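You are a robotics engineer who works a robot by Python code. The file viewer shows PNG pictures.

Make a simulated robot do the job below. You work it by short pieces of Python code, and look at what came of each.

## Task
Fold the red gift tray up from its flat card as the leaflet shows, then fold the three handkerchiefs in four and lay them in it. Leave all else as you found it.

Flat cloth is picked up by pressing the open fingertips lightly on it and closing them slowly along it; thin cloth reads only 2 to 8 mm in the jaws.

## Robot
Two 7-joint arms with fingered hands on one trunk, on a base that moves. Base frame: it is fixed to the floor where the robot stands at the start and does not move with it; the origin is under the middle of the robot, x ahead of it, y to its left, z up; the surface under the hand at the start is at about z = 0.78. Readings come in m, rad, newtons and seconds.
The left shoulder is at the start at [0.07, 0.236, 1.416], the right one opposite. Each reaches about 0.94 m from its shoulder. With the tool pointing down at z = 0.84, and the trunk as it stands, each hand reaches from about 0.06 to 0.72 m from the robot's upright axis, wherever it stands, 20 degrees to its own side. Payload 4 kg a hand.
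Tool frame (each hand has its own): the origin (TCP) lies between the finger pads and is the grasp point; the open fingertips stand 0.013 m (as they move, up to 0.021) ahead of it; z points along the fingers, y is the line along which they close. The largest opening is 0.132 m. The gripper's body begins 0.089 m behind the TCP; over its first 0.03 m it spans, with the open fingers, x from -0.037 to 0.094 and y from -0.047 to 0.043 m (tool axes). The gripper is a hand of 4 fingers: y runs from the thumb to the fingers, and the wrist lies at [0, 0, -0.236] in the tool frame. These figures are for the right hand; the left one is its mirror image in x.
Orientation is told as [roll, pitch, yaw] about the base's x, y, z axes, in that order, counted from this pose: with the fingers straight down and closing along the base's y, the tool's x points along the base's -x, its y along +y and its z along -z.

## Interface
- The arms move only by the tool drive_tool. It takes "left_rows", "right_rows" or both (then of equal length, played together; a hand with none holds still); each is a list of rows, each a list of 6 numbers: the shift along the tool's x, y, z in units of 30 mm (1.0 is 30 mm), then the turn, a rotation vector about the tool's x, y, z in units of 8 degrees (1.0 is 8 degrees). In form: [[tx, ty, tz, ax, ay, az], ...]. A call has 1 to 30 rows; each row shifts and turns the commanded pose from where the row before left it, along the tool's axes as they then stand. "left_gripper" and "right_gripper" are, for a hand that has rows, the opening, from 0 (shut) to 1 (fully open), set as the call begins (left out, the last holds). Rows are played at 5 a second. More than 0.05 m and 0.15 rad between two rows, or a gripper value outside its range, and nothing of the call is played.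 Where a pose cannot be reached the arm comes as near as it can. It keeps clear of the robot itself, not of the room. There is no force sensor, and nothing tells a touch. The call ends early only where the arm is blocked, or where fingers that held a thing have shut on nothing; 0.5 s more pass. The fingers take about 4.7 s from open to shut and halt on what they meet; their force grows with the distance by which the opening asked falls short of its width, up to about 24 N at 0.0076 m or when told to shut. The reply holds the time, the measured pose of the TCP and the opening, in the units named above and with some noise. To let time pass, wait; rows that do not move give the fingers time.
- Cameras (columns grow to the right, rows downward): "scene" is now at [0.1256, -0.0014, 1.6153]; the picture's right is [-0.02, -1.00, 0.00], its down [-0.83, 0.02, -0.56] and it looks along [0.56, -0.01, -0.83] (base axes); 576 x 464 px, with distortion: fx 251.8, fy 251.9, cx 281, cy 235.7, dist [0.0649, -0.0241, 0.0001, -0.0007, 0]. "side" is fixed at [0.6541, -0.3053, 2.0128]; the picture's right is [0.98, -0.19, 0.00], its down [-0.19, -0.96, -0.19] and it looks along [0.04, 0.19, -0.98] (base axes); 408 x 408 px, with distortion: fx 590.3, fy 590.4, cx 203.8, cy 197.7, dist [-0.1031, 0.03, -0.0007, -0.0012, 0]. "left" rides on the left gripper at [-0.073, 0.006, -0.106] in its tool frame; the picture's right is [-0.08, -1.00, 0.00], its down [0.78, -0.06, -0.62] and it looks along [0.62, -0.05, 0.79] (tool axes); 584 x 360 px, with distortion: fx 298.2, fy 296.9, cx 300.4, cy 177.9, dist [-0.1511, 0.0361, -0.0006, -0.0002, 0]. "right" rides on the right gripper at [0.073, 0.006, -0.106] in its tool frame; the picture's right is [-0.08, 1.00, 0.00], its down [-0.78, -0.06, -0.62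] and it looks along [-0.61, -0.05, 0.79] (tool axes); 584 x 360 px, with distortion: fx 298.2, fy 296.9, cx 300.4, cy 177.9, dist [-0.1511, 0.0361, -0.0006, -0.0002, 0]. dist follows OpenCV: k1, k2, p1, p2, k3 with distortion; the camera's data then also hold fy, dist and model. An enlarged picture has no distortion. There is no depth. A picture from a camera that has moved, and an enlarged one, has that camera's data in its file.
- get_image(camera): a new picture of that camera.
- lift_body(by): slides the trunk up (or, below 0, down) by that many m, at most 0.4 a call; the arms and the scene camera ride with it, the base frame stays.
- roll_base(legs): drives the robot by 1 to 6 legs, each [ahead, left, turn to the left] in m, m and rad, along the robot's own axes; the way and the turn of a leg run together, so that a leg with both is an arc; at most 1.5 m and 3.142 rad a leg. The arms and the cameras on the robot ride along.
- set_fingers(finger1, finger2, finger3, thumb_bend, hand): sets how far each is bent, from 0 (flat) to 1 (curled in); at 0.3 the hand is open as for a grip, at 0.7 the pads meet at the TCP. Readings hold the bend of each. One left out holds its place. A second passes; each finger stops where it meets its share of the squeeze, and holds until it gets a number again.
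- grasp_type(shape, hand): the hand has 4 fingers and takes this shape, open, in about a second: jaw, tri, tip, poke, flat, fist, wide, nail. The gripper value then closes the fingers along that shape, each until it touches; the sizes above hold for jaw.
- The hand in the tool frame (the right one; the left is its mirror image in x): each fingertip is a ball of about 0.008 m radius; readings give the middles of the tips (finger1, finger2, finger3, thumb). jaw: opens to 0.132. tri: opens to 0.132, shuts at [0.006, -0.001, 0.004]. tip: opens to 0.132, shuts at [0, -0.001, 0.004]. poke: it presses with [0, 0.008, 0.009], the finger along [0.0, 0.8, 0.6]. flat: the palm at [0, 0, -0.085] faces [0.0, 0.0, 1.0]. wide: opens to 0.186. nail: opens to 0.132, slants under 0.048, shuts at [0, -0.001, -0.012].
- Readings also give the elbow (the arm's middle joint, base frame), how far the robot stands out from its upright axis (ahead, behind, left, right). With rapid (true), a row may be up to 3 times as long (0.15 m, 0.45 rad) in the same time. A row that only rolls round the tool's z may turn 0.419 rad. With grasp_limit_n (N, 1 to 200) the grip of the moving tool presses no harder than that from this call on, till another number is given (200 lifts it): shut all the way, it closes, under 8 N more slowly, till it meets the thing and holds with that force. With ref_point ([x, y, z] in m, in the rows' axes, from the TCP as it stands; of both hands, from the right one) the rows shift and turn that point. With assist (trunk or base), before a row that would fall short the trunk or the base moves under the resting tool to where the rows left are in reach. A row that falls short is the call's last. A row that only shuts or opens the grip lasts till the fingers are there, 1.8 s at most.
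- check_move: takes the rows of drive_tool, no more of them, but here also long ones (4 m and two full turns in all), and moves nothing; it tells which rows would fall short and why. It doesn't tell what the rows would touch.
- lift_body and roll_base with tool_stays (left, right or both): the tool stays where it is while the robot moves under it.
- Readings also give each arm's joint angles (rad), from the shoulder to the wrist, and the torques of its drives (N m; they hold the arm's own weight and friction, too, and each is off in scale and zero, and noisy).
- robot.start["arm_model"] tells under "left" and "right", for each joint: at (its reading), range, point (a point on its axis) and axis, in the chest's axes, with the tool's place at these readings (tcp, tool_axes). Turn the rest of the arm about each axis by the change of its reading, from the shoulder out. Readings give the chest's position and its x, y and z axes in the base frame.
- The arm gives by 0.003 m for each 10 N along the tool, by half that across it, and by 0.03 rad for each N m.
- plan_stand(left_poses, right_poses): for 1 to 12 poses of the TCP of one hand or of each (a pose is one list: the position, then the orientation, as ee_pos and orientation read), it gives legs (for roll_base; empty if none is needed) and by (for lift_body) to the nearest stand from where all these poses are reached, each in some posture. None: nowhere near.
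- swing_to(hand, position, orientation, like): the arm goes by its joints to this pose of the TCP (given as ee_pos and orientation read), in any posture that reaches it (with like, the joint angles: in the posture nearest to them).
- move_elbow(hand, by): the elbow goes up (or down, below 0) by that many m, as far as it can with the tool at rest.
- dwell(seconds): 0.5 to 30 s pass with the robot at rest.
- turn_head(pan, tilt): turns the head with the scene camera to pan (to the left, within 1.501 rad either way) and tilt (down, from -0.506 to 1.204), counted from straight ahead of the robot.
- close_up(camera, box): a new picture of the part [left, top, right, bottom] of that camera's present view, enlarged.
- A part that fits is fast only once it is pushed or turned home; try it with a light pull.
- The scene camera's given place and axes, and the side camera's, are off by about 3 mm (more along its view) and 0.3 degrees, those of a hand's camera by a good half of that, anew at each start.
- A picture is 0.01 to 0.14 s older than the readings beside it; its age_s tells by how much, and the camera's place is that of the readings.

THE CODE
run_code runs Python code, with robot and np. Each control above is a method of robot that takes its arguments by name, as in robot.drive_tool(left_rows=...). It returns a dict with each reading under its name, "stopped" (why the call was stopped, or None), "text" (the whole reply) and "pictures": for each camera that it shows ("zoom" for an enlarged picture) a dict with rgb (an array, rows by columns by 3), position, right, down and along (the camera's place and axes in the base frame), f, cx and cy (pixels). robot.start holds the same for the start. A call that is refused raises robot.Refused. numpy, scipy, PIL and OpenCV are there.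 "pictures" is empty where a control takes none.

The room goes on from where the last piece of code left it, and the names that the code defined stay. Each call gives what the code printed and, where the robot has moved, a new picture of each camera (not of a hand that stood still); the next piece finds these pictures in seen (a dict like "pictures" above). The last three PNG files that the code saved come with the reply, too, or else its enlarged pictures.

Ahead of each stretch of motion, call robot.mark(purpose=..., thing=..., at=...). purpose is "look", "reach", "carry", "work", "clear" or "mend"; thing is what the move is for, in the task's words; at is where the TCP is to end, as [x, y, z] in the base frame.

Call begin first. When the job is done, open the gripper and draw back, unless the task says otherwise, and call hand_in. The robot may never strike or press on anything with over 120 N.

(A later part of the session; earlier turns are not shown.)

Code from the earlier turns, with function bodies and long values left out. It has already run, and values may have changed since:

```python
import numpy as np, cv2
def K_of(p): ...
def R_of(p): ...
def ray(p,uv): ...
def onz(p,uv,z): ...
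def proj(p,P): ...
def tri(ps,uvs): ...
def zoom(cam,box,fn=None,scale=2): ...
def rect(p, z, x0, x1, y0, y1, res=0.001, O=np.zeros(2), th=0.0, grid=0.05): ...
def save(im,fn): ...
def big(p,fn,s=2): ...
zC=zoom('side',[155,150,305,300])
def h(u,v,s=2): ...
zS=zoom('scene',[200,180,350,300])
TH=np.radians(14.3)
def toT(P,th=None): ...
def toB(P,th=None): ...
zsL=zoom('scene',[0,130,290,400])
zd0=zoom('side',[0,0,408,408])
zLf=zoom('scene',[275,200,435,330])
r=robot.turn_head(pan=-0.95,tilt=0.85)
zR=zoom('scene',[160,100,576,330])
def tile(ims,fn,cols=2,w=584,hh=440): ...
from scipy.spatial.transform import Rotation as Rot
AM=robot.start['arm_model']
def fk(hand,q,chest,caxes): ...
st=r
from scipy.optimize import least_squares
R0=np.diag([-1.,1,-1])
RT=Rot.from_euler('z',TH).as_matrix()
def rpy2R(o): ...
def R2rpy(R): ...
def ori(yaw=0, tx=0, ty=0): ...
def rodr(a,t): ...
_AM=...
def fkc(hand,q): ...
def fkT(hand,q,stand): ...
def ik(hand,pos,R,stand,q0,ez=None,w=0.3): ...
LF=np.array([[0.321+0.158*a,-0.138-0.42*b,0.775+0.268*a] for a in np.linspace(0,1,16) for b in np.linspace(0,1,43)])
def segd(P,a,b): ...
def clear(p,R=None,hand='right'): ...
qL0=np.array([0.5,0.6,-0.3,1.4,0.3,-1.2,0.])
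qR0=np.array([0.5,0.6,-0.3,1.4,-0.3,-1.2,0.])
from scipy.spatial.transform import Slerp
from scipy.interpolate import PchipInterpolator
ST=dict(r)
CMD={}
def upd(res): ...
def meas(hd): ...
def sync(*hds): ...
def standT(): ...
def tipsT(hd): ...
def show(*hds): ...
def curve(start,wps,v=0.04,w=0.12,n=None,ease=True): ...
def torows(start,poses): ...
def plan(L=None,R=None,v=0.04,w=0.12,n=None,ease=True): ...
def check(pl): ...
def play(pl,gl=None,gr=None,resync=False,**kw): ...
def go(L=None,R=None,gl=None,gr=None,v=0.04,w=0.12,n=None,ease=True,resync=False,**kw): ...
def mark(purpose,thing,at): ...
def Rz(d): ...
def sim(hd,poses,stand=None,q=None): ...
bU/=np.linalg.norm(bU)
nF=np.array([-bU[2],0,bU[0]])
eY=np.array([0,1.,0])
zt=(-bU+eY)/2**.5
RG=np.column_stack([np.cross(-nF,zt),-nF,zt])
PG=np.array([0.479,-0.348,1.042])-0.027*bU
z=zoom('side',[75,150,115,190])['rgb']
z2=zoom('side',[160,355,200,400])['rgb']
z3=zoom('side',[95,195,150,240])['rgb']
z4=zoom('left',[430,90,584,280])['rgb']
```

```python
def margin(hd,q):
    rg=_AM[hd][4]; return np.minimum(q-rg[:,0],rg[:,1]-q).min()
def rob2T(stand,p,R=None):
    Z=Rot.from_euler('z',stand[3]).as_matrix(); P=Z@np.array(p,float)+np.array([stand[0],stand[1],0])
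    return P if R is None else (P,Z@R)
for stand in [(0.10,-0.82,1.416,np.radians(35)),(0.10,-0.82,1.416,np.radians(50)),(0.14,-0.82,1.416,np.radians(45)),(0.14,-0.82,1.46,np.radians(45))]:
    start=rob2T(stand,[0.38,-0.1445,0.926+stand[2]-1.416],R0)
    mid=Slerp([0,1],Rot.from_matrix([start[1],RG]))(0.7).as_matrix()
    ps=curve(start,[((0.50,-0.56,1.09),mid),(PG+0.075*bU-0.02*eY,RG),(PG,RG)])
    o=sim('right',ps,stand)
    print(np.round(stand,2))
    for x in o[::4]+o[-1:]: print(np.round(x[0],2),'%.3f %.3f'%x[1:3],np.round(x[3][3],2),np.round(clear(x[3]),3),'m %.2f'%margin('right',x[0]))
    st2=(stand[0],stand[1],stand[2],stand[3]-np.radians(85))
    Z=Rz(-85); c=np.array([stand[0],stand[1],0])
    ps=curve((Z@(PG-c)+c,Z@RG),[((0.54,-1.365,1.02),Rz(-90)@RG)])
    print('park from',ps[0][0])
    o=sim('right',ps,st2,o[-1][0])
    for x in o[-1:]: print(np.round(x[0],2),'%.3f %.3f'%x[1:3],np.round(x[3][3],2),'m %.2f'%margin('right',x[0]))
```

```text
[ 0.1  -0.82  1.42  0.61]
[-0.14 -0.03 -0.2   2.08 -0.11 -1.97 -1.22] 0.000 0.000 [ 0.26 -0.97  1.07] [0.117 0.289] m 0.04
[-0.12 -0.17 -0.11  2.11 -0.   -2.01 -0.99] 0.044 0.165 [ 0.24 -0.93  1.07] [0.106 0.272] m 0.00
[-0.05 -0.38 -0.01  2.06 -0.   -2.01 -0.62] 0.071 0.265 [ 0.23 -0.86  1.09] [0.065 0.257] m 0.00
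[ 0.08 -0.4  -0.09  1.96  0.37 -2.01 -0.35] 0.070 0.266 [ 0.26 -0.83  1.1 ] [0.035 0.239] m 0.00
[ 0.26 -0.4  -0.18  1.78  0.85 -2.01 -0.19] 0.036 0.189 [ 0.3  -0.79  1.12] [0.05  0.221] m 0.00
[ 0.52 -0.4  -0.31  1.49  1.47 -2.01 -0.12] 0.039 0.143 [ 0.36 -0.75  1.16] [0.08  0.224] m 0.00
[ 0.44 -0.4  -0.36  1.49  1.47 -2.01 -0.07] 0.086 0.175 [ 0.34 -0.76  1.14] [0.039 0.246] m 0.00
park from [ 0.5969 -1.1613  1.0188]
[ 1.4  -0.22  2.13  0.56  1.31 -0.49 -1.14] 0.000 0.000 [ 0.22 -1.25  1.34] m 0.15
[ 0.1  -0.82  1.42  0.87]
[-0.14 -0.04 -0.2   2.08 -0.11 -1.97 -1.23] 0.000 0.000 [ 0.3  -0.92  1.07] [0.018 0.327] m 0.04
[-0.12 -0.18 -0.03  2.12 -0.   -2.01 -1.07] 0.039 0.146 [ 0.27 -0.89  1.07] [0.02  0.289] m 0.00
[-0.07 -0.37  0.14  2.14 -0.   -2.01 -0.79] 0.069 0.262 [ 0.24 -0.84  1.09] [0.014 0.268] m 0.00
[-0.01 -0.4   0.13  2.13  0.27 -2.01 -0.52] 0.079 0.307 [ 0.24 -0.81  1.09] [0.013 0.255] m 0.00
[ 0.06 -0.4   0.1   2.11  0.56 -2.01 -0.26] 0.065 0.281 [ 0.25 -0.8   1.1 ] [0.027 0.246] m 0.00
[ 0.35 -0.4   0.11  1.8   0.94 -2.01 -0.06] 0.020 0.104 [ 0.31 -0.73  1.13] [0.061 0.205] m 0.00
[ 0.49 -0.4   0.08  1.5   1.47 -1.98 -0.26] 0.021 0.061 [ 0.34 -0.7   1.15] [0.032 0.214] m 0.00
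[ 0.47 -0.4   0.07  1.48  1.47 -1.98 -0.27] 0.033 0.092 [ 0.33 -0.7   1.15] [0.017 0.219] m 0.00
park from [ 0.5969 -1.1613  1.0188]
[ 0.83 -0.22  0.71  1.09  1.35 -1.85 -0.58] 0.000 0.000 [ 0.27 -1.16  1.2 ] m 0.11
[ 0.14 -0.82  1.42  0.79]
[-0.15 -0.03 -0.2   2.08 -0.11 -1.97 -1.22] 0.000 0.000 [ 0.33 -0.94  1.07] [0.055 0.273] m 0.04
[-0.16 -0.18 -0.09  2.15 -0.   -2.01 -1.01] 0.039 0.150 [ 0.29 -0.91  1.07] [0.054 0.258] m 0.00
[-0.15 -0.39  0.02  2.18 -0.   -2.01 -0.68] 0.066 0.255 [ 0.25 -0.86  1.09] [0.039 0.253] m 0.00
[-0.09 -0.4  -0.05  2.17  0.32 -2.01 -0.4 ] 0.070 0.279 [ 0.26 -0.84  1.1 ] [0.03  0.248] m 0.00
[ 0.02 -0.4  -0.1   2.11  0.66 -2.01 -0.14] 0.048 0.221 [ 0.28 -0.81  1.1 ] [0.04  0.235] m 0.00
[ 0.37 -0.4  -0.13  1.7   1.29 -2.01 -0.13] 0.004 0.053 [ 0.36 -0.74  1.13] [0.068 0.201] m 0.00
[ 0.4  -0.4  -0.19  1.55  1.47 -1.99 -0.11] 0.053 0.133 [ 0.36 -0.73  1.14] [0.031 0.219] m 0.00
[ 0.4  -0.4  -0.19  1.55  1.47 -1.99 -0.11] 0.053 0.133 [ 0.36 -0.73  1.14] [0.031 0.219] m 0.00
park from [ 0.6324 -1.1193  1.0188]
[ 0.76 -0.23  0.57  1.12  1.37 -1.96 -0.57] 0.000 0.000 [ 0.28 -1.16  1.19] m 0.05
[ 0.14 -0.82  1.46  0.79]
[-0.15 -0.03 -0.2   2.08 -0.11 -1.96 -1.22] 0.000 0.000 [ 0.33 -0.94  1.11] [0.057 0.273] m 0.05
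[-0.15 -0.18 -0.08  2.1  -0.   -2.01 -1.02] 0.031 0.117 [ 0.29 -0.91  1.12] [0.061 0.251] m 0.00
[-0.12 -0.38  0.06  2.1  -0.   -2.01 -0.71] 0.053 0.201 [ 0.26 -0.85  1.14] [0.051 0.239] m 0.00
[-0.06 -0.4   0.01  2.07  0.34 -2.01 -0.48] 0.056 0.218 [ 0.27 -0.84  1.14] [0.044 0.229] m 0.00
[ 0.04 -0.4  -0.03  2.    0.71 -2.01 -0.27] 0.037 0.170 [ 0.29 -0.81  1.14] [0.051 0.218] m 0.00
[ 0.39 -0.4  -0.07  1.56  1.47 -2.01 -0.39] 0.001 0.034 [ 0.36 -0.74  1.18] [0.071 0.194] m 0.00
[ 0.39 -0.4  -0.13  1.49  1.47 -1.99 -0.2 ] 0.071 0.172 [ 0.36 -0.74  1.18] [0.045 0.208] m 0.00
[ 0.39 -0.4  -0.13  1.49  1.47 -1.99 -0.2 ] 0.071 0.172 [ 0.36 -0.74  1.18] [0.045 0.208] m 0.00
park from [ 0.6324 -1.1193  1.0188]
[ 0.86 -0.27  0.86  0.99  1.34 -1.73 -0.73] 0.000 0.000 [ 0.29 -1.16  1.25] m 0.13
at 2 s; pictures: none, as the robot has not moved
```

```python
def clear2(p): return np.round([segd(LF,p[1],p[3])-0.06,segd(LF,p[3],p[4])-0.052,segd(LF,p[4],p[5])-0.046],3)
for stand in [(0.05,-0.80,1.416,np.radians(30)),(0.08,-0.82,1.416,np.radians(40)),(0.08,-0.82,1.46,np.radians(40))]:
    start=rob2T(stand,[0.38,-0.1445,0.926+stand[2]-1.416],R0)
    m1=rob2T(stand,[0.50,-0.17,1.06],ori(0,-50))
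    m2=(np.array([0.53,-0.55,1.11]),Slerp([0,1],Rot.from_matrix([m1[1],RG]))(0.6).as_matrix())
    ps=curve(start,[m1,m2,(PG+0.075*bU-0.02*eY,RG),(PG,RG)])
    o=sim('right',ps,stand)
    print(np.round(stand,2))
    for x in o[::4]+o[-1:]: print(np.round(x[0],2),'%.3f %.3f'%x[1:3],np.round(x[3][3],2),clear2(x[3]),'m %.2f'%margin('right',x[0]))
    st2=(stand[0],stand[1],stand[2],stand[3]-np.radians(85))
    Z=Rz(-85); c=np.array([stand[0],stand[1],0])
    ps=curve((Z@(PG-c)+c,Z@RG),[((0.54,-1.365,1.02),Rz(-90)@RG)])
    print('park from',ps[0][0])
    o=sim('right',ps,st2,o[-1][0])
    for x in o[-1:]: print(np.round(x[0],2),'%.3f %.3f'%x[1:3],np.round(x[3][3],2),'m %.2f'%margin('right',x[0]))
```

```text
[ 0.05 -0.8   1.42  0.52]
[-0.16  0.   -0.22  2.11 -0.13 -1.9  -1.23] 0.000 0.000 [ 0.2  -0.98  1.07] [0.43  0.218 0.18 ] m 0.11
[-0.14  0.19 -0.24  2.3  -0.17 -1.6  -1.09] 0.000 0.000 [ 0.24 -1.03  1.07] [0.462 0.27  0.242] m 0.22
[ 0.24  0.76 -0.86  2.34  0.23 -1.44 -0.6 ] 0.000 0.000 [ 0.41 -1.12  1.16] [0.507 0.281 0.244] m 0.18
[ 0.27  0.36 -0.66  2.23  0.39 -1.83 -0.7 ] 0.000 0.000 [ 0.38 -1.01  1.1 ] [0.403 0.235 0.241] m 0.18
[ 0.27 -0.07 -0.32  2.07 -0.   -2.01 -0.33] 0.006 0.023 [ 0.31 -0.88  1.09] [0.303 0.217 0.225] m 0.00
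[ 0.33 -0.3  -0.16  1.88 -0.   -2.01 -0.06] 0.022 0.074 [ 0.29 -0.81  1.11] [0.261 0.187 0.201] m 0.00
[ 0.47 -0.4  -0.12  1.64  0.4  -2.01  0.01] 0.014 0.046 [ 0.3  -0.76  1.15] [0.23  0.167 0.191] m 0.00
[ 0.65 -0.4  -0.24  1.3   1.38 -2.01 -0.36] 0.016 0.103 [ 0.34 -0.74  1.18] [0.207 0.157 0.192] m 0.00
[ 0.51 -0.4  -0.34  1.43  1.47 -2.01 -0.13] 0.084 0.195 [ 0.31 -0.75  1.16] [0.224 0.148 0.164] m 0.00
[ 0.48 -0.4  -0.36  1.43  1.47 -2.01 -0.14] 0.094 0.198 [ 0.3  -0.76  1.15] [0.228 0.141 0.151] m 0.00
park from [ 0.5368 -1.1934  1.0189]
[ 1.14 -0.25  0.92  0.18  0.   -1.18  0.59] 0.001 0.002 [ 0.13 -1.22  1.29] m 0.14
[ 0.08 -0.82  1.42  0.7 ]
[-0.16  0.   -0.22  2.11 -0.14 -1.9  -1.23] 0.000 0.000 [ 0.26 -0.97  1.07] [0.397 0.175 0.141] m 0.11
[-0.14  0.2  -0.25  2.3  -0.17 -1.6  -1.08] 0.000 0.000 [ 0.31 -1.01  1.07] [0.424 0.228 0.205] m 0.22
[ 0.24  0.77 -0.87  2.34  0.22 -1.43 -0.58] 0.000 0.000 [ 0.49 -1.08  1.16] [0.464 0.241 0.211] m 0.18
[ 0.22  0.39 -0.62  2.27  0.4  -1.77 -0.71] 0.000 0.000 [ 0.43 -0.99  1.1 ] [0.374 0.211 0.217] m 0.23
[ 0.21 -0.   -0.29  2.18  0.08 -2.01 -0.41] 0.000 0.000 [ 0.35 -0.88  1.08] [0.29  0.207 0.217] m 0.00
[ 0.21 -0.26 -0.09  2.08 -0.   -2.01 -0.13] 0.019 0.072 [ 0.3  -0.82  1.1 ] [0.261 0.187 0.201] m 0.00
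[ 0.3  -0.4   0.01  1.92  0.16 -2.01  0.08] 0.021 0.073 [ 0.29 -0.77  1.12] [0.236 0.165 0.185] m 0.00
[ 0.49 -0.4  -0.03  1.61  0.85 -2.01 -0.04] 0.002 0.010 [ 0.33 -0.74  1.15] [0.196 0.145 0.184] m 0.00
[ 0.59 -0.4  -0.1   1.39  1.47 -2.01 -0.18] 0.032 0.096 [ 0.35 -0.72  1.17] [0.183 0.139 0.18 ] m 0.00
[ 0.51 -0.4  -0.14  1.4   1.47 -2.01 -0.2 ] 0.065 0.142 [ 0.33 -0.73  1.16] [0.194 0.122 0.145] m 0.00
park from [ 0.5801 -1.1795  1.0188]
[ 1.44 -0.16  2.25  0.66  1.31 -0.42 -1.23] 0.000 0.000 [ 0.22 -1.25  1.35] m 0.16
[ 0.08 -0.82  1.46  0.7 ]
[-0.16  0.01 -0.22  2.1  -0.14 -1.89 -1.22] 0.000 0.000 [ 0.26 -0.97  1.11] [0.409 0.196 0.171] m 0.12
[-0.16  0.28 -0.31  2.23 -0.14 -1.5  -1.02] 0.000 0.000 [ 0.32 -1.04  1.12] [0.452 0.241 0.212] m 0.28
[ 0.24  0.71 -1.07  2.23  0.85 -1.3  -1.09] 0.000 0.000 [ 0.48 -1.06  1.19] [0.464 0.234 0.21 ] m 0.28
[ 0.32  0.51 -0.92  2.18  0.94 -1.67 -0.96] 0.000 0.000 [ 0.47 -1.    1.17] [0.395 0.211 0.216] m 0.33
[ 0.4   0.37 -0.79  2.09  1.04 -1.96 -0.79] 0.000 0.000 [ 0.46 -0.94  1.16] [0.342 0.207 0.213] m 0.04
[ 0.19 -0.26 -0.07  2.03  0.   -2.01 -0.16] 0.001 0.004 [ 0.3  -0.83  1.14] [0.278 0.208 0.223] m 0.00
[ 0.28 -0.4   0.06  1.87  0.16 -2.01  0.02] 0.003 0.011 [ 0.29 -0.78  1.16] [0.254 0.188 0.207] m 0.00
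[ 0.48 -0.4  -0.02  1.51  1.02 -1.95 -0.25] 0.000 0.000 [ 0.33 -0.74  1.19] [0.219 0.167 0.198] m 0.00
[ 0.59 -0.4  -0.02  1.31  1.47 -2.01 -0.29] 0.048 0.111 [ 0.35 -0.72  1.21] [0.209 0.164 0.197] m 0.00
[ 0.51 -0.4  -0.06  1.32  1.47 -2.01 -0.3 ] 0.084 0.168 [ 0.33 -0.73  1.2 ] [0.215 0.144 0.162] m 0.00
park from [ 0.5801 -1.1795  1.0188]
[ 1.33 -0.06  2.38  0.45  1.21 -0.3  -1.2 ] 0.000 0.000 [ 0.19 -1.27  1.36] m 0.19
at 2 s; pictures: none, as the robot has not moved
```

```python
rng=np.random.default_rng(0)
def allik(hd,pos,R,stand,n=14):
    rg=_AM[hd][4]; out=[]
    for i in range(n):
        q0=rg[:,0]+(0.15+0.7*rng.random(7))*(rg[:,1]-rg[:,0]); q0[0]=rng.uniform(0,1);q0[1]=rng.uniform(-0.2,0.8);q0[2]=rng.uniform(-1.2,0.5)
        q,ep,er,p=ik(hd,np.array(pos),R,stand,q0,ez=1.0,w=0.05)
        if ep<0.002 and er<0.01 and not any(np.abs(q-o[0]).max()<0.15 for o in out): out.append((q,p))
    return sorted(out,key=lambda o:o[1][3,2])
for stand in [(0.0,-0.5,1.46,0.),(0.05,-0.80,1.46,np.radians(30)),(0.08,-0.82,1.46,np.radians(45)),(0.14,-0.82,1.46,np.radians(55))]:
    print(np.round(stand,2))
    for q,p in allik('right',PG,RG,stand): print('  ',np.round(q,2),np.round(p[3],2),clear2(p),'m %.2f'%margin('right',q))
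zt=(-bU-eY)/2**.5; RGL=np.column_stack([np.cross(-nF,zt),-nF,zt])
for stand in [standT()]:
    for q,p in allik('left',PG,RGL,stand): print(' L ',np.round(q,2),np.round(p[3],2),clear2(p),'m %.2f'%margin('left',q))
```

```text
[ 0.   -0.5   1.46  0.  ]
   [ 0.82 -0.01 -0.78  0.86 -1.47 -0.11  2.28] [ 0.34 -0.71  1.24] [0.229 0.13  0.093] m 0.00
   [ 0.9   0.06 -1.02  0.94 -1.34  0.1   2.38] [ 0.35 -0.73  1.26] [0.244 0.141 0.093] m 0.12
   [ 1.42  0.12 -2.21  1.25 -0.16  0.68 -3.  ] [ 0.41 -0.75  1.39] [0.346 0.132 0.093] m 0.00
[ 0.05 -0.8   1.46  0.52]
   [ 0.59 -0.4   0.26  0.84 -1.11 -1.07  1.81] [ 0.34 -0.76  1.21] [0.235 0.071 0.077] m 0.00
   [ 0.63 -0.28 -0.    0.81 -1.17 -0.83  2.03] [ 0.37 -0.78  1.21] [0.235 0.092 0.093] m 0.12
   [ 0.68 -0.17 -0.29  0.81 -1.17 -0.58  2.23] [ 0.4  -0.79  1.22] [0.242 0.112 0.093] m 0.23
   [ 0.74 -0.08 -0.53  0.84 -1.13 -0.38  2.38] [ 0.42 -0.81  1.22] [0.252 0.126 0.093] m 0.32
   [ 1.19  0.14 -1.76  1.07 -0.42  0.31 -3.  ] [ 0.51 -0.83  1.33] [0.333 0.14  0.093] m 0.00
[ 0.08 -0.82  1.46  0.79]
   [ 0.44 -0.16  0.12  1.19 -1.29 -0.86  2.26] [ 0.38 -0.78  1.16] [0.21  0.089 0.093] m 0.18
   [ 0.46 -0.02 -0.12  1.21 -1.22 -0.66  2.41] [ 0.42 -0.8   1.16] [0.22  0.106 0.093] m 0.24
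   [ 1.07  0.49 -1.57  1.39 -0.43  0.08 -3.  ] [ 0.59 -0.84  1.31] [0.34  0.143 0.093] m 0.00
[ 0.14 -0.82  1.46  0.96]
   [ 0.24 -0.    0.    1.54 -1.24 -0.74  2.51] [ 0.44 -0.81  1.13] [0.208 0.101 0.093] m 0.22
   [ 0.24 -0.18  0.21  1.51 -1.35 -0.9   2.38] [ 0.39 -0.78  1.13] [0.194 0.084 0.093] m 0.12
   [ 0.89  0.69 -1.41  1.66 -0.41 -0.15 -3.  ] [ 0.66 -0.83  1.28] [0.347 0.144 0.093] m 0.00
   [ 1.09  0.7  -1.71  1.67 -0.24 -0.12 -2.87] [ 0.68 -0.81  1.32] [0.366 0.145 0.093] m 0.13
 L  [ 0.75 -0.39  0.15  0.68 -1.41 -1.04  2.02] [0.33 0.02 1.2 ] [0.212 0.073 0.084] m 0.01
 L  [ 0.79 -0.28 -0.18  0.69 -1.4  -0.71  2.18] [0.35 0.05 1.21] [0.217 0.097 0.093] m 0.06
 L  [ 0.82 -0.22 -0.37  0.71 -1.38 -0.53  2.27] [0.36 0.06 1.21] [0.222 0.11  0.093] m 0.09
 L  [ 0.87 -0.16 -0.59  0.75 -1.33 -0.32  2.38] [0.38 0.07 1.22] [0.23  0.123 0.093] m 0.14
 L  [ 1.33  0.06 -1.87  1.1  -0.45  0.5  -3.  ] [0.45 0.12 1.33] [0.322 0.136 0.093] m 0.00
at 2 s; pictures: none, as the robot has not moved
```

```python
def legto(a,b):
    # twist leg taking (x,y,psi) a -> b
    d=np.array(b[:2])-np.array(a[:2]); c,s=np.cos(a[2]),np.sin(a[2]); d=np.array([c*d[0]+s*d[1],-s*d[0]+c*d[1]]); t=b[2]-a[2]
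    if abs(t)<1e-6: return [float(d[0]),float(d[1]),0.]
    V=np.array([[np.sin(t),-(1-np.cos(t))],[1-np.cos(t),np.sin(t)]])/t
    u=np.linalg.solve(V,d); return [float(u[0]),float(u[1]),float(t)]
def baseT():
    x,y,hh=ST['robot x, y, heading']; p=RT.T@np.array([x,y,0]); return (p[0],p[1],hh-TH)
SA=(0.06,-0.80,1.416,np.radians(33))
sol=allik('right',PG,RG,SA)
for q,p in sol: print('  ',np.round(q,2),np.round(p[3],2),clear2(p),'m %.2f'%margin('right',q))
qg=max(sol,key=lambda o:margin('right',o[0]))[0]
qp,_,_,pp=ik('right',PG+0.08*bU,RG,SA,qg); print('pre',np.round(qp,2))
qv,_,_,pv=ik('right',PG+0.09*bU+np.array([0.02,-0.2,0.02]),RG,SA,qp); print('via',np.round(qv,2))
q0=np.array(ST['right_joint angles'])
for s in np.linspace(0,1,9):
    p,a,R=fkT('right',q0+(qp-q0)*s,SA); print(np.round(p[7],3),np.round(R[:,2],2),'%.3f'%segd(LF,p[5],p[7]))
for hd_,b in [(-30,(0.10,-0.82)),(-45,(0.10,-0.82)),(-55,(0.08,-0.82))]:
    st2=(b[0],b[1],1.416,np.radians(hd_))
    s0=fkT('right',qg,st2)
    o=sim('right',curve((s0[0][7],s0[2]),[((0.54,-1.345,1.02),Rz(-90)@RG)]),st2,qg)
    print(hd_,np.round(s0[0][7],3),np.round(o[-1][0],2),'%.3f %.3f'%o[-1][1:3],np.round(o[-1][3][3],2),'m %.2f'%margin('right',o[-1][0]))
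plL=plan(L=[((0.47,0.04,0.97),ori(-45)),(toT([0.30,0.21,0.92]),ori(-104.3))])
check(plL)
for x in sim('left',plL['left'])[::3]: print(np.round(x[0],2),np.round(x[3][3],2),np.round(x[3][7],2))
```

```text
[ 0.61 -0.19 -0.14  1.04 -1.32 -0.75  2.37] [ 0.39 -0.78  1.16] [0.206 0.096 0.093] m 0.15
   [ 0.59 -0.28  0.05  1.03 -1.35 -0.92  2.26] [ 0.37 -0.77  1.16] [0.201 0.082 0.093] m 0.11
   [ 0.65 -0.09 -0.32  1.06 -1.27 -0.59  2.48] [ 0.42 -0.8   1.16] [0.215 0.109 0.093] m 0.19
   [ 0.69 -0.01 -0.49  1.09 -1.21 -0.45  2.58] [ 0.44 -0.81  1.17] [0.227 0.12  0.093] m 0.26
   [ 1.19  0.28 -1.6   1.27 -0.54  0.18 -3.  ] [ 0.55 -0.84  1.29] [0.322 0.141 0.093] m 0.00
pre [ 0.84  0.   -0.44  1.06 -1.34 -0.43  2.69]
via [ 0.64  0.53 -0.42  1.7  -1.47 -0.08  3.  ]
[ 0.454 -0.716  0.929] [-0. -0. -1.] 0.158
[ 0.506 -0.649  0.93 ] [ 0.14  0.11 -0.98] 0.104
[ 0.543 -0.579  0.94 ] [ 0.24  0.26 -0.94] 0.062
[ 0.565 -0.51   0.958] [ 0.26  0.41 -0.88] 0.058
[ 0.571 -0.449  0.98 ] [ 0.22  0.54 -0.81] 0.072
[ 0.564 -0.4    1.004] [ 0.12  0.65 -0.75] 0.078
[ 0.548 -0.366  1.029] [-0.02  0.72 -0.7 ] 0.070
[ 0.528 -0.349  1.056] [-0.19  0.73 -0.65] 0.050
[ 0.506 -0.348  1.088] [-0.36  0.71 -0.61] 0.052
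-30 [ 0.687 -0.976  1.019] [ 0.48  0.53 -0.05  1.29 -1.34 -0.25  2.67] 0.000 0.000 [ 0.1  -1.29  1.16] m 0.13
-45 [ 0.626 -1.122  1.019] [ 0.78  0.27 -0.32  0.93 -1.3  -0.29  2.5 ] 0.000 0.000 [ 0.1  -1.28  1.2 ] m 0.17
-55 [ 0.546 -1.209  1.019] [ 1.14 -0.03 -0.62  0.24 -1.18 -0.06  2.25] 0.000 0.000 [ 0.14 -1.26  1.3 ] m 0.21
left hand would fall short: row 2, 3, 4 (row 2: joint 6 at its end (1 is at the shoulder); short by 0.034 m and 0.105 rad; another posture of the arm reaches the last pose; with assist the robot looks for a place from which the rows are in reach)
[ 0.41 -0.03 -0.08  1.59  0.   -2.01  1.61] [0.29 0.15 1.11] [0.61 0.04 1.  ]
[ 0.11 -0.02 -0.17  1.92 -0.   -2.01  1.36] [0.19 0.18 1.08] [0.5  0.04 0.97]
[-0.06  0.01 -0.24  2.07 -0.   -2.01  1.09] [0.14 0.2  1.07] [0.44 0.04 0.96]
[-0.24  0.02 -0.21  2.2  -0.08 -1.96  0.79] [0.08 0.22 1.07] [0.38 0.07 0.94]
[-0.4  -0.   -0.11  2.28 -0.14 -1.88  0.4 ] [0.02 0.23 1.08] [0.35 0.11 0.93]
at 2 s; pictures: scene, side
```

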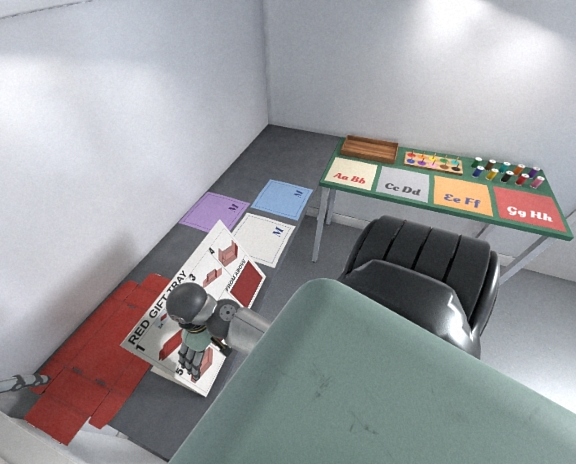

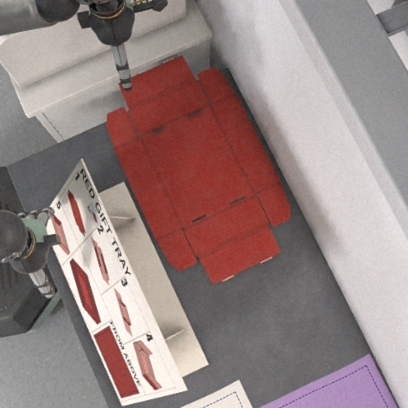

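```python
pf=toT([0.28,0.12,0.92])
plL=plan(L=[((0.52,0.04,0.965),ori(-40,-14)),(pf,ori(-104.3,-15,3))],v=0.04,w=0.13)
check(plL)
t=robot.check_move(left_rows=torows(CMD['left'],plL['left']))['text']
if 'fall short' not in t:
    mark('clear','leaflet',pf)
    play(plL,gl=0.35,resync=True)
    show('left')
    b0=baseT(); b1=(-0.075,-0.40,np.radians(-7)); b2=(SA[0],SA[1],SA[3])
    legs=[legto(b0,b1),legto(b1,b2)]; print(legs)
    mark('reach','leaflet',PG)
    res=upd(robot.roll_base(legs=legs)); sync(); show(); print(res['text'][-300:])
    res=upd(robot.turn_head(pan=0.25,tilt=0.9))
```

```text
every row is in reach
NOTE ["left joints allow a turn about the tool's z of: [4.538, -2.094]"]
t 4.9 stopped None stand [ 0.002  0.     1.416 -0.255]
left T [0.3012 0.0473 0.9194] d [0. 0. 0.] dR [0. 0. 0.] z [ 0.26 -0.05 -0.96] y [ 0.93 -0.24  0.26] w 0.0452 jaw
   q [-0.32  0.52 -0.65  2.35 -0.4  -1.6   1.21] tq [ 0.57  2.04  2.12 11.03  0.36  0.32  0.  ] elb [0.09 0.38 1.11]
[[0.0027240798437491564, -0.4058535022541142, 0.13240903539558607], [0.04241567466460021, -0.42877092962184005, 0.6981317007977319]]
t 10.2 stopped None stand [ 0.068 -0.802  1.416  0.586]
left T [ 0.2329 -0.5485  0.9189] d [0. 0. 0.] dR [0. 0. 0.] z [ 0.21  0.16 -0.96] y [0.81 0.53 0.26] w 0.0452 jaw
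   q [-0.32  0.52 -0.65  2.35 -0.4  -1.6   1.21] tq [ 0.72  2.19  2.35 11.78  0.16  0.2  -0.13] elb [-0.15 -0.48  1.11]
right T [ 0.4637 -0.7128  0.9263] d [0. 0. 0.] dR [0. 0. 0.] z [-0.01 -0.01 -1.  ] y [-0.55  0.83  0.  ] w 0.1319 jaw
   q [-0.16 -0.01 -0.22  2.08 -0.13 -1.93 -1.23] tq [ 5.4  -2.7  -0.71  7.86  0.08 -0.01  0.01] elb [ 0.23 -0.97  1.07]
 1.069]
trunk travel left (down, up): [-0.896, 0.044]
robot x, y, heading: [0.2662, -0.7663, 0.836]
stands out: [0.43, 0.29, 0.47, 0.29]
chest position: [0.264, -0.7607, 1.4162]
chest axes: [[0.6694, 0.7429, -0.0012], [-0.7429, 0.6694, -0.0001], [0.0007, 0.0009, 1.0]]
head pan, tilt: [-0.951, 0.852]
at 12 s; pictures: scene, right, left, side
```

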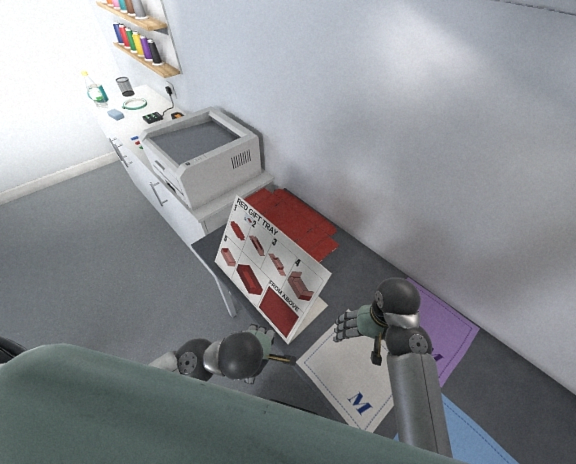

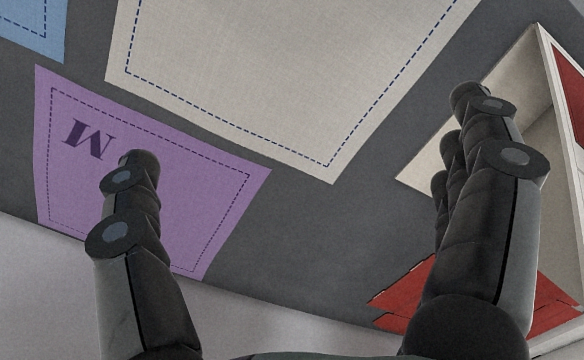

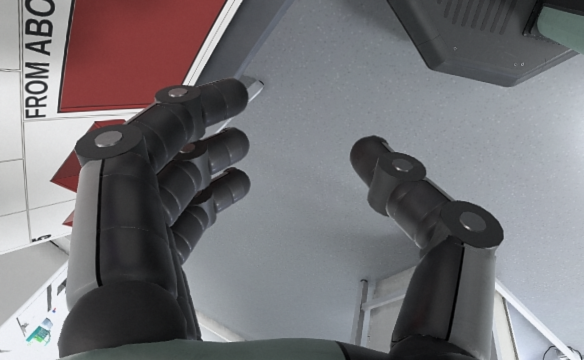

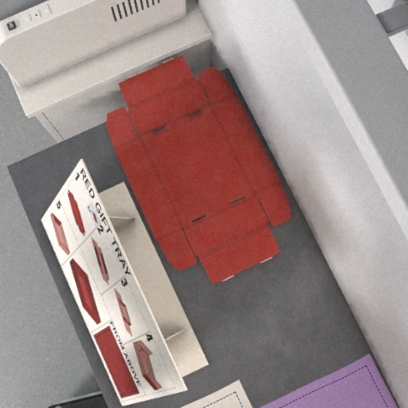

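```python
zl=zoom('left',[0,0,584,360]); big(zl,'a.png')
zsc=zoom('scene',[200,180,350,350]); big(zsc,'b.png')
print(ST['left_fingertips'],ST['left_bend'])
def ontool(p,hd,uv,x):
    P=np.array(ST[hd+'_ee_pos']);R=rpy2R(ST[hd+'_orientation'])
    o=R.T@(np.array(p['position'])-P); v=ray(p,uv)@R
    return o+v*((x-o[0])/v[:,0])[:,None]
pl_=seen['left']
print('finger1 PIP,DIP,tip',ontool(pl_,'left',[[108,139],[176,91]],-0.035),ontool(pl_,'left',[[232,96]],-0.023))
print('thumb',ontool(pl_,'left',[[469,215],[401,163]],-0.012),ontool(pl_,'left',[[366,152]],0))
pr_=seen['right']
print('open finger1',ontool(pr_,'right',[[517,156],[491,103]],0.035),'thumb',ontool(pr_,'right',[[114,232],[121,177]],0.012))
tile([zoom('left',[130,50,280,150])['rgb'],zoom('left',[330,115,450,215])['rgb'],zoom('scene',[325,300,385,350])['rgb'],zoom('scene',[225,310,305,385])['rgb']],'c.png')
```

```text
[[-0.0227, 0.031, 0.0047], [-0.0002, 0.0305, 0.0049], [0.0231, 0.0311, 0.0049], [-0.0008, -0.0316, 0.0041]] [0.56, 0.56, 0.56, 0.56]
finger1 PIP,DIP,tip [[-0.035   0.0507 -0.0468]
 [-0.035   0.0439 -0.0156]] [[-0.023   0.0309  0.0104]]
thumb [[-0.012  -0.0529 -0.0423]
 [-0.012  -0.0369 -0.0152]] [[ 0.     -0.0302  0.0099]]
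open finger1 [[ 0.035   0.0532 -0.0519]
 [ 0.035   0.062  -0.0231]] thumb [[ 0.012  -0.0575 -0.0477]
 [ 0.012  -0.0699 -0.0185]]
at 12 s; pictures: a.png, b.png, c.png
```

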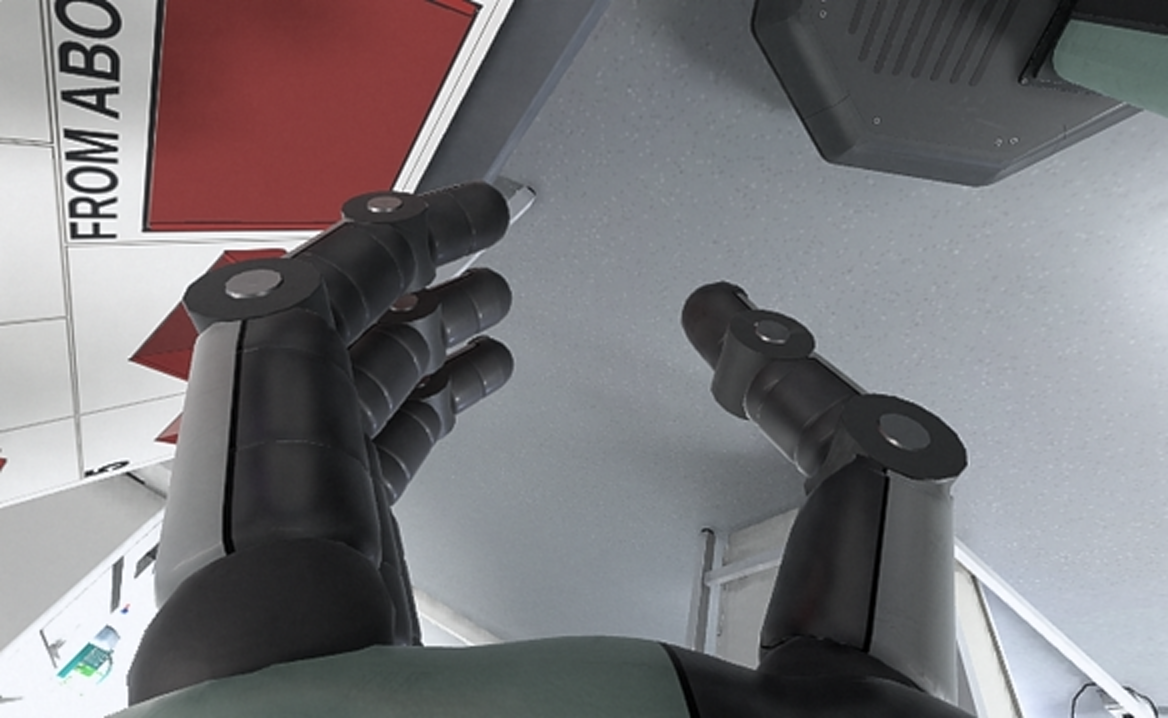

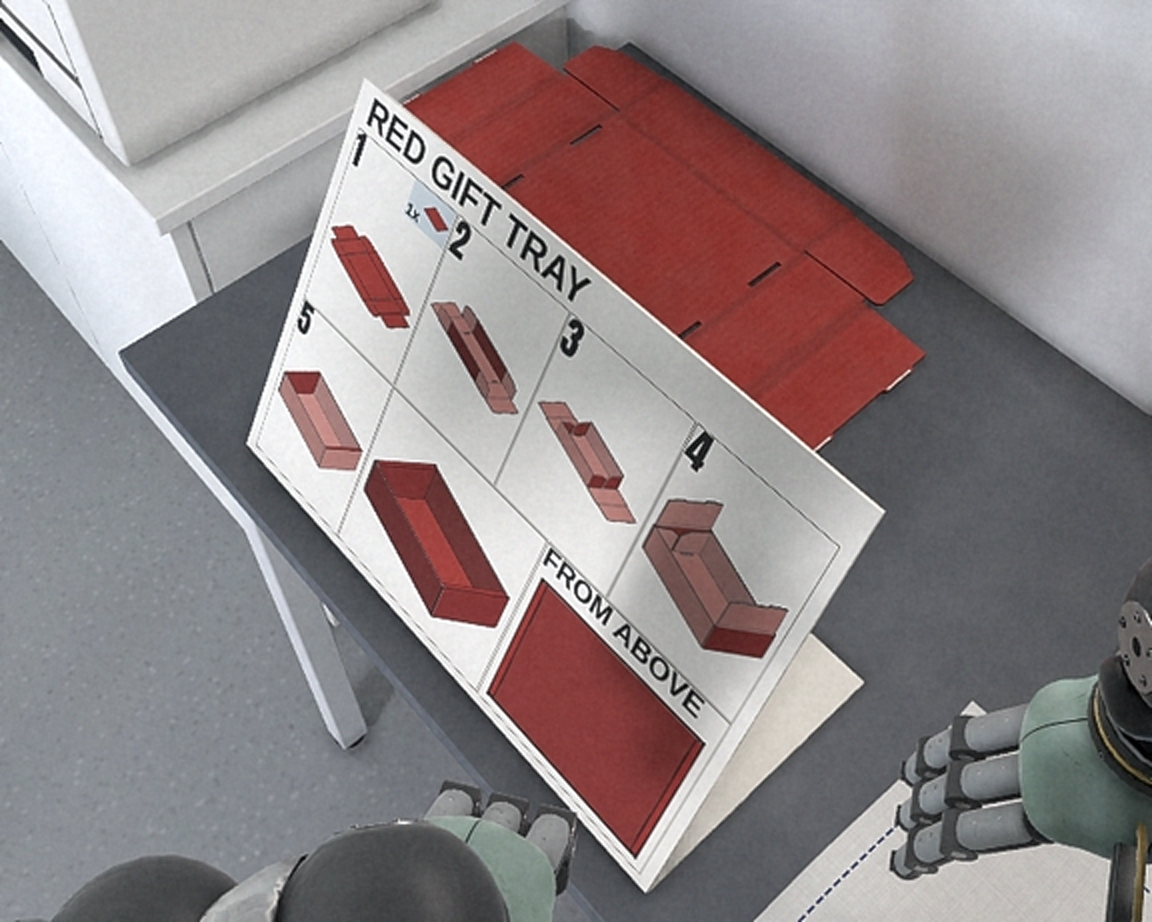

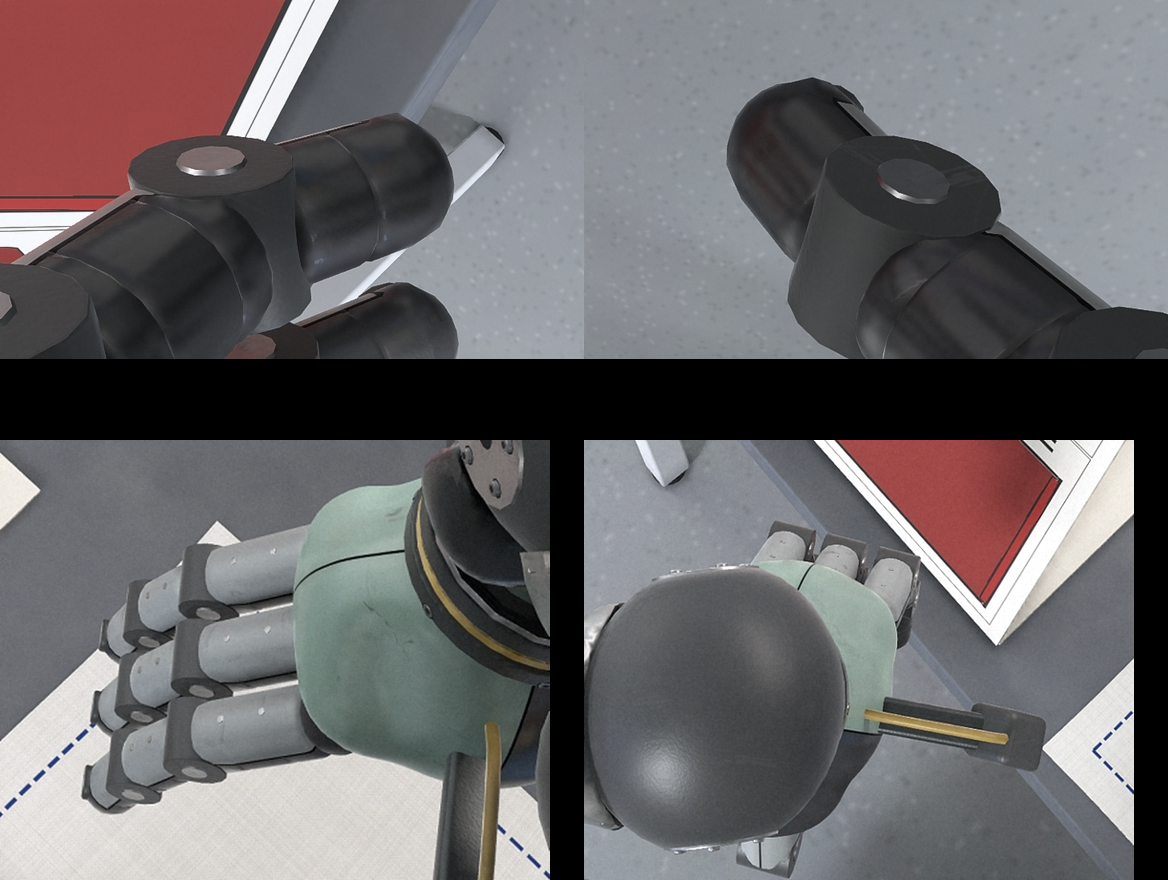

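```python
for k,v in {'TL':[(zsc,h(364,79)),(zd0,h(251,478,3)),(zLf,[39,146])],'TR':[(zsc,h(884,512)),(zd0,h(561,1162,3)),(zLf,[523,30])],'BR':[(zsc,h(648,891)),(zd0,h(367,1209,3)),(zLf,[494,319])],'baseR':[(zsc,h(863,682)),(zd0,h(622,1083,3))],'slot':[(zsc,h(780,265)),(zC,h(484,251)),(zS,h(753,294))]}.items():
    X,e=tri([a for a,b in v],[b for a,b in v]); print(k,toT(X),np.round(e,4))
PG=np.array([0.463,-0.348,1.02]); RG=ori(-90)
pl=plan(R=[((0.50,-0.68,1.04),ori(0,-8,-8)),((0.50,-0.54,1.105),ori(-50,-3,-10)),((0.472,-0.375,1.09),RG),((0.468,-0.352,1.065),RG)],v=0.04,w=0.13)
check(pl)
for x in sim('right',pl['right'])[::3]: print(np.round(x[0],2),'%.3f'%x[1],np.round(x[3][3],2),np.round(x[3][7],2),clear2(x[3]))
```

```text
TL [ 0.4789 -0.1384  1.038 ] [0.0022 0.0035 0.0017]
TR [ 0.4813 -0.5593  1.0404] [0.0012 0.0017 0.0011]
BR [ 0.3287 -0.5602  0.7814] [0.0044 0.0043 0.004 ]
baseR [ 0.5224 -0.5582  0.775 ] [0.0032 0.0032]
slot [ 0.7417 -0.278   0.7702] [0.0034 0.0052 0.0026]
right hand would fall short: row 3, 4, 5, 6, 7, 8, 9, 10, 11, 15, 16, 17 (row 3: joint 6 at its end (1 is at the shoulder); short by 0.013 m and 0.052 rad; no clear posture reaches the last pose from here; it does with the base 0.0 m ahead and 0.3 to the left and the trunk moved by -0.3; it does with the tool turned by [0.14, 0.227, 0.0] rad about the base axes; with assist the robot looks for a place from which the rows are in reach)
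[-0.15 -0.02 -0.21  2.1  -0.11 -1.96 -1.2 ] 0.000 [ 0.23 -0.96  1.07] [ 0.47 -0.71  0.94] [0.403 0.192 0.161]
[-0.06  0.01 -0.24  2.23 -0.   -2.01 -0.9 ] 0.006 [ 0.26 -0.95  1.07] [ 0.5  -0.69  1.01] [0.383 0.217 0.214]
[ 0.02 -0.01 -0.31  2.24 -0.   -2.01 -0.46] 0.018 [ 0.28 -0.93  1.07] [ 0.5  -0.65  1.05] [0.358 0.216 0.221]
[ 0.16 -0.09 -0.37  2.1  -0.   -2.01 -0.01] 0.030 [ 0.3  -0.88  1.08] [ 0.5  -0.58  1.07] [0.303 0.191 0.197]
[ 0.35 -0.2  -0.42  1.84 -0.   -2.01  0.47] 0.027 [ 0.33 -0.81  1.11] [ 0.5  -0.5   1.08] [0.244 0.164 0.18 ]
[ 0.61 -0.36 -0.47  1.39 -0.   -2.01  0.97] 0.015 [ 0.35 -0.73  1.17] [ 0.49 -0.41  1.09] [0.192 0.156 0.196]
[ 0.77 -0.4  -0.7   1.09  0.64 -1.94  0.75] 0.024 [ 0.36 -0.7   1.21] [ 0.47 -0.38  1.07] [0.189 0.166 0.193]
at 12 s; pictures: scene, side
```

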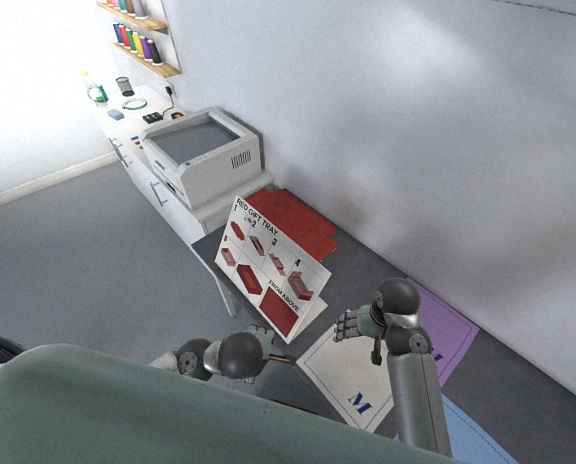

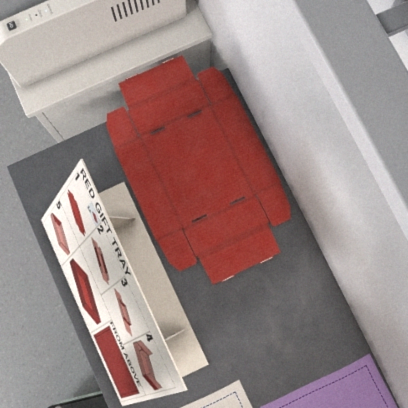

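```python
def gripR(a,dx=0.):
    x=np.cos(np.radians(a))*eY+np.sin(np.radians(a))*bU
    y=np.array([1.,0,0]); 
    z=np.cross(x,[1.,0,0]); z/=np.linalg.norm(z)
    R=np.column_stack([x,np.cross(z,x),z]); return R@Rot.from_euler('x',dx,degrees=True).as_matrix()
for a in (18,25):
  RG=gripR(a); print(a,RG[:,2])
  pl=plan(R=[((0.52,-0.66,1.03),ori(0,-18,-22)),((0.52,-0.53,1.10),ori(-50,-12,-30)),((0.476,-0.385,1.085),RG),((0.468,-0.362,1.06),RG),(PG,RG),((0.42,-0.348,1.045),RG),((0.36,-0.348,1.06),RG),((0.37,-0.36,1.10),RG)],v=0.04,w=0.13)
  check(pl)
  for x in sim('right',pl['right'])[::3]: print(np.round(x[0],2),'%.3f'%x[1],np.round(x[3][3],2),np.round(x[3][7],2),clear2(x[3]))
```

```text
18 [ 0.      0.2696 -0.963 ]
right hand would fall short: row 22, 23, 25, 26, 27, 28 (row 22: the arm would meet the robot's body; short by 0.03 m and 0.07 rad; another posture of the arm reaches the last pose; with assist the robot looks for a place from which the rows are in reach)
[-0.16 -0.03 -0.2   2.1  -0.11 -1.92 -1.23] 0.000 [ 0.23 -0.96  1.07] [ 0.47 -0.71  0.94] [0.406 0.193 0.16 ]
[-0.16 -0.07 -0.14  2.23 -0.02 -1.82 -1.1 ] 0.000 [ 0.22 -0.95  1.07] [ 0.51 -0.69  0.99] [0.399 0.222 0.21 ]
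[-0.16 -0.   -0.24  2.31  0.04 -1.67 -0.75] 0.000 [ 0.23 -0.97  1.07] [ 0.52 -0.66  1.03] [0.409 0.236 0.228]
[ 0.   -0.06 -0.31  2.26  0.14 -1.79 -0.42] 0.000 [ 0.26 -0.92  1.07] [ 0.52 -0.61  1.07] [0.353 0.219 0.225]
[ 0.14 -0.11 -0.38  2.16  0.24 -1.8  -0.08] 0.000 [ 0.29 -0.88  1.08] [ 0.52 -0.55  1.1 ] [0.308 0.202 0.208]
[ 0.31 -0.11 -0.51  1.97  0.35 -1.83  0.33] 0.000 [ 0.33 -0.84  1.1 ] [ 0.52 -0.49  1.1 ] [0.264 0.177 0.188]
[ 0.48 -0.2  -0.6   1.7   0.47 -1.89  0.68] 0.000 [ 0.36 -0.79  1.13] [ 0.5  -0.44  1.09] [0.218 0.159 0.188]
[ 0.59 -0.37 -0.58  1.35  0.57 -1.82  0.89] 0.000 [ 0.34 -0.73  1.17] [ 0.47 -0.37  1.07] [0.195 0.156 0.189]
[ 0.5  -0.4  -0.7   1.37  0.51 -1.75  1.05] 0.007 [ 0.31 -0.74  1.16] [ 0.41 -0.36  1.05] [0.21  0.165 0.188]
[ 0.66 -0.38 -0.94  1.4   0.97 -1.96  0.85] 0.000 [ 0.34 -0.72  1.18] [ 0.37 -0.36  1.1 ] [0.193 0.187 0.248]
25 [ 0.      0.3728 -0.9279]
right hand would fall short: row 22, 23, 28 (row 22: the arm would meet the robot's body; short by 0.027 m and 0.07 rad; another posture of the arm reaches the last pose; with assist the robot looks for a place from which the rows are in reach)
[-0.16 -0.03 -0.2   2.1  -0.11 -1.92 -1.23] 0.000 [ 0.23 -0.96  1.07] [ 0.47 -0.71  0.94] [0.406 0.193 0.16 ]
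[-0.16 -0.07 -0.14  2.23 -0.02 -1.81 -1.1 ] 0.000 [ 0.22 -0.95  1.07] [ 0.51 -0.69  0.99] [0.399 0.222 0.21 ]
[-0.15 -0.   -0.24  2.31  0.04 -1.67 -0.74] 0.000 [ 0.23 -0.97  1.07] [ 0.52 -0.65  1.04] [0.408 0.236 0.228]
[ 0.01 -0.06 -0.31  2.26  0.14 -1.79 -0.4 ] 0.000 [ 0.27 -0.92  1.07] [ 0.52 -0.6   1.07] [0.351 0.218 0.224]
[ 0.14 -0.11 -0.38  2.15  0.25 -1.79 -0.06] 0.000 [ 0.29 -0.88  1.08] [ 0.52 -0.55  1.1 ] [0.306 0.201 0.207]
[ 0.29 -0.13 -0.49  1.97  0.37 -1.81  0.32] 0.000 [ 0.32 -0.84  1.1 ] [ 0.51 -0.49  1.1 ] [0.265 0.177 0.188]
[ 0.43 -0.21 -0.56  1.75  0.5  -1.84  0.65] 0.000 [ 0.34 -0.8   1.12] [ 0.5  -0.44  1.09] [0.227 0.161 0.185]
[ 0.51 -0.37 -0.55  1.46  0.62 -1.76  0.86] 0.000 [ 0.32 -0.74  1.15] [ 0.47 -0.37  1.08] [0.206 0.156 0.186]
[ 0.66 -0.4  -0.36  1.16 -1.47 -1.47  2.8 ] 0.007 [ 0.35 -0.72  1.19] [ 0.41 -0.34  1.04] [0.19  0.138 0.163]
[ 0.61 -0.4  -0.48  1.31 -1.47 -1.46  2.92] 0.043 [ 0.34 -0.72  1.18] [ 0.38 -0.33  1.07] [0.194 0.154 0.186]
at 12 s; pictures: scene, side
```

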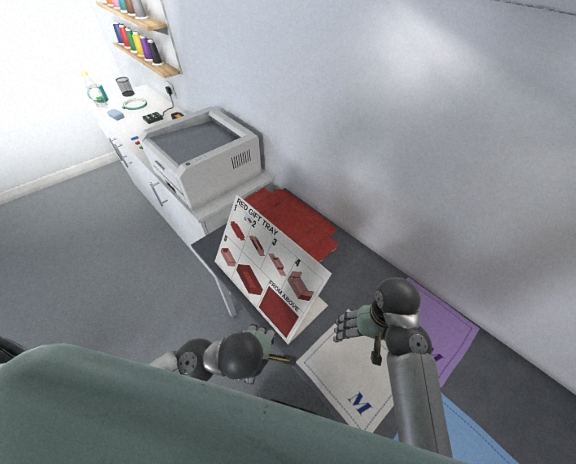

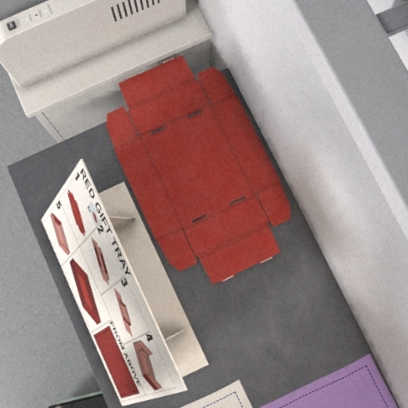

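```python
RG=gripR(18)
wp=[((0.52,-0.66,1.03),ori(0,-18,-22)),((0.52,-0.53,1.10),ori(-50,-12,-30)),((0.478,-0.385,1.09),RG),((0.472,-0.362,1.068),RG)]
pl=plan(R=wp+[(PG,RG),((0.445,-0.35,1.045),RG),((0.45,-0.39,1.09),RG)],v=0.04,w=0.13); check(pl)
pl=plan(R=wp,v=0.04,w=0.13)
t=robot.check_move(right_rows=torows(CMD['right'],pl['right']))['text']
if 'fall short' not in t:
    mark('reach','leaflet',PG)
    play(pl,gr=0.55); show('right')
```

```text
right hand would fall short: row 21, 22, 23, 25, 26 (row 21: the arm would meet the robot's body; short by 0.011 m and 0.052 rad; another posture of the arm reaches the last pose; with assist the robot looks for a place from which the rows are in reach)
at 12 s; pictures: scene, side
```

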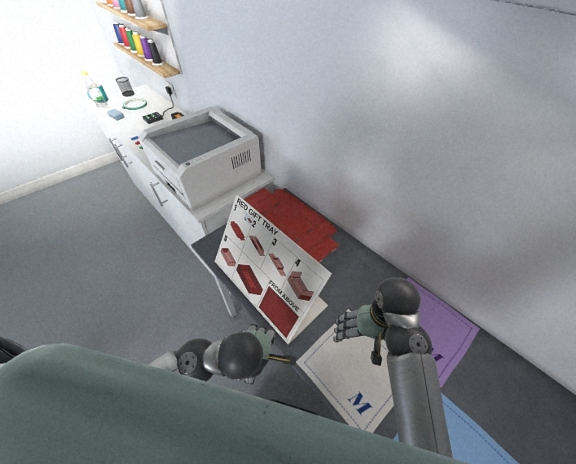

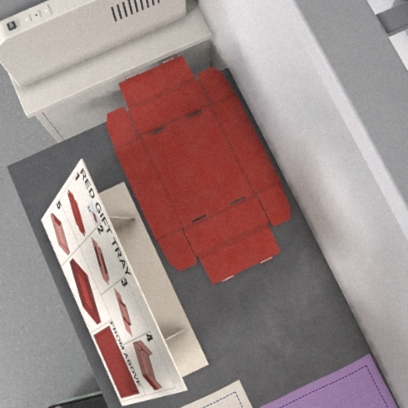

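```python
for a in (24,30,36):
    RG=gripR(a)
    wp=[((0.52,-0.66,1.03),ori(0,-18,-22)),((0.52,-0.53,1.10),ori(-50,-12,-32)),((0.478,-0.395,1.085),RG),((0.472,-0.37,1.066),RG)]
    pl=plan(R=wp+[(PG,RG),((0.455,-0.352,1.045),RG),((0.47,-0.40,1.09),RG)],v=0.04,w=0.13); print(a,len(pl['right'])); check(pl)
for hh in (45,50):
    s=(0.068,-0.802,1.416,np.radians(hh))
    for a in (8,15):
        q=np.array([0.5,-0.1,-0.6,1.6,0.4,-1.85,0.6])
        for p in [PG,(0.42,-0.348,1.045),(0.40,-0.36,1.09)]:
            q,ep,er,pts=ik('right',np.array(p),gripR(a),s,q); print(hh,a,np.round(q,2),'%.3f %.3f'%(ep,er))
```

```text
24 27
right hand would fall short: row 23, 24, 26, 27 (row 23: the arm would meet the robot's body; short by 0.04 m and 0.0 rad; another posture of the arm reaches the last pose; with assist the robot looks for a place from which the rows are in reach)
30 27
right hand would fall short: row 22, 23, 24, 27 (row 22: the arm would meet the robot's body; short by 0.012 m and 0.07 rad; another posture of the arm reaches the last pose; with assist the robot looks for a place from which the rows are in reach)
36 27
right hand would fall short: row 21, 22, 23, 24 (row 21: the arm would meet the robot's body; short by 0.01 m and 0.07 rad; another posture of the arm reaches the last pose; with assist the robot looks for a place from which the rows are in reach)
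45 8 [ 0.62 -0.25 -0.53  1.27  0.57 -1.84  0.89] 0.000 0.000
45 8 [ 0.61 -0.25 -0.65  1.36  0.6  -1.93  0.98] 0.000 0.000
45 8 [ 0.53 -0.34 -0.46  1.52 -0.   -2.01  1.42] 0.006 0.016
45 15 [ 0.54 -0.24 -0.5   1.38  0.61 -1.78  0.89] 0.000 0.000
45 15 [ 0.54 -0.23 -0.63  1.47  0.64 -1.86  0.99] 0.000 0.000
45 15 [ 0.58 -0.19 -0.71  1.59  0.64 -2.    1.07] 0.000 0.000
50 8 [ 0.58 -0.16 -0.51  1.37  0.6  -1.89  0.9 ] 0.000 0.000
50 8 [ 0.59 -0.15 -0.62  1.46  0.62 -1.98  1.  ] 0.000 0.000
50 8 [ 0.49 -0.27 -0.41  1.61 -0.   -2.01  1.43] 0.014 0.038
50 15 [ 0.51 -0.16 -0.48  1.47  0.64 -1.82  0.9 ] 0.000 0.000
50 15 [ 0.52 -0.14 -0.6   1.56  0.66 -1.9   1.01] 0.000 0.000
50 15 [ 0.49 -0.19 -0.52  1.7   0.29 -2.01  1.3 ] 0.000 0.000
at 12 s; pictures: scene, side
```

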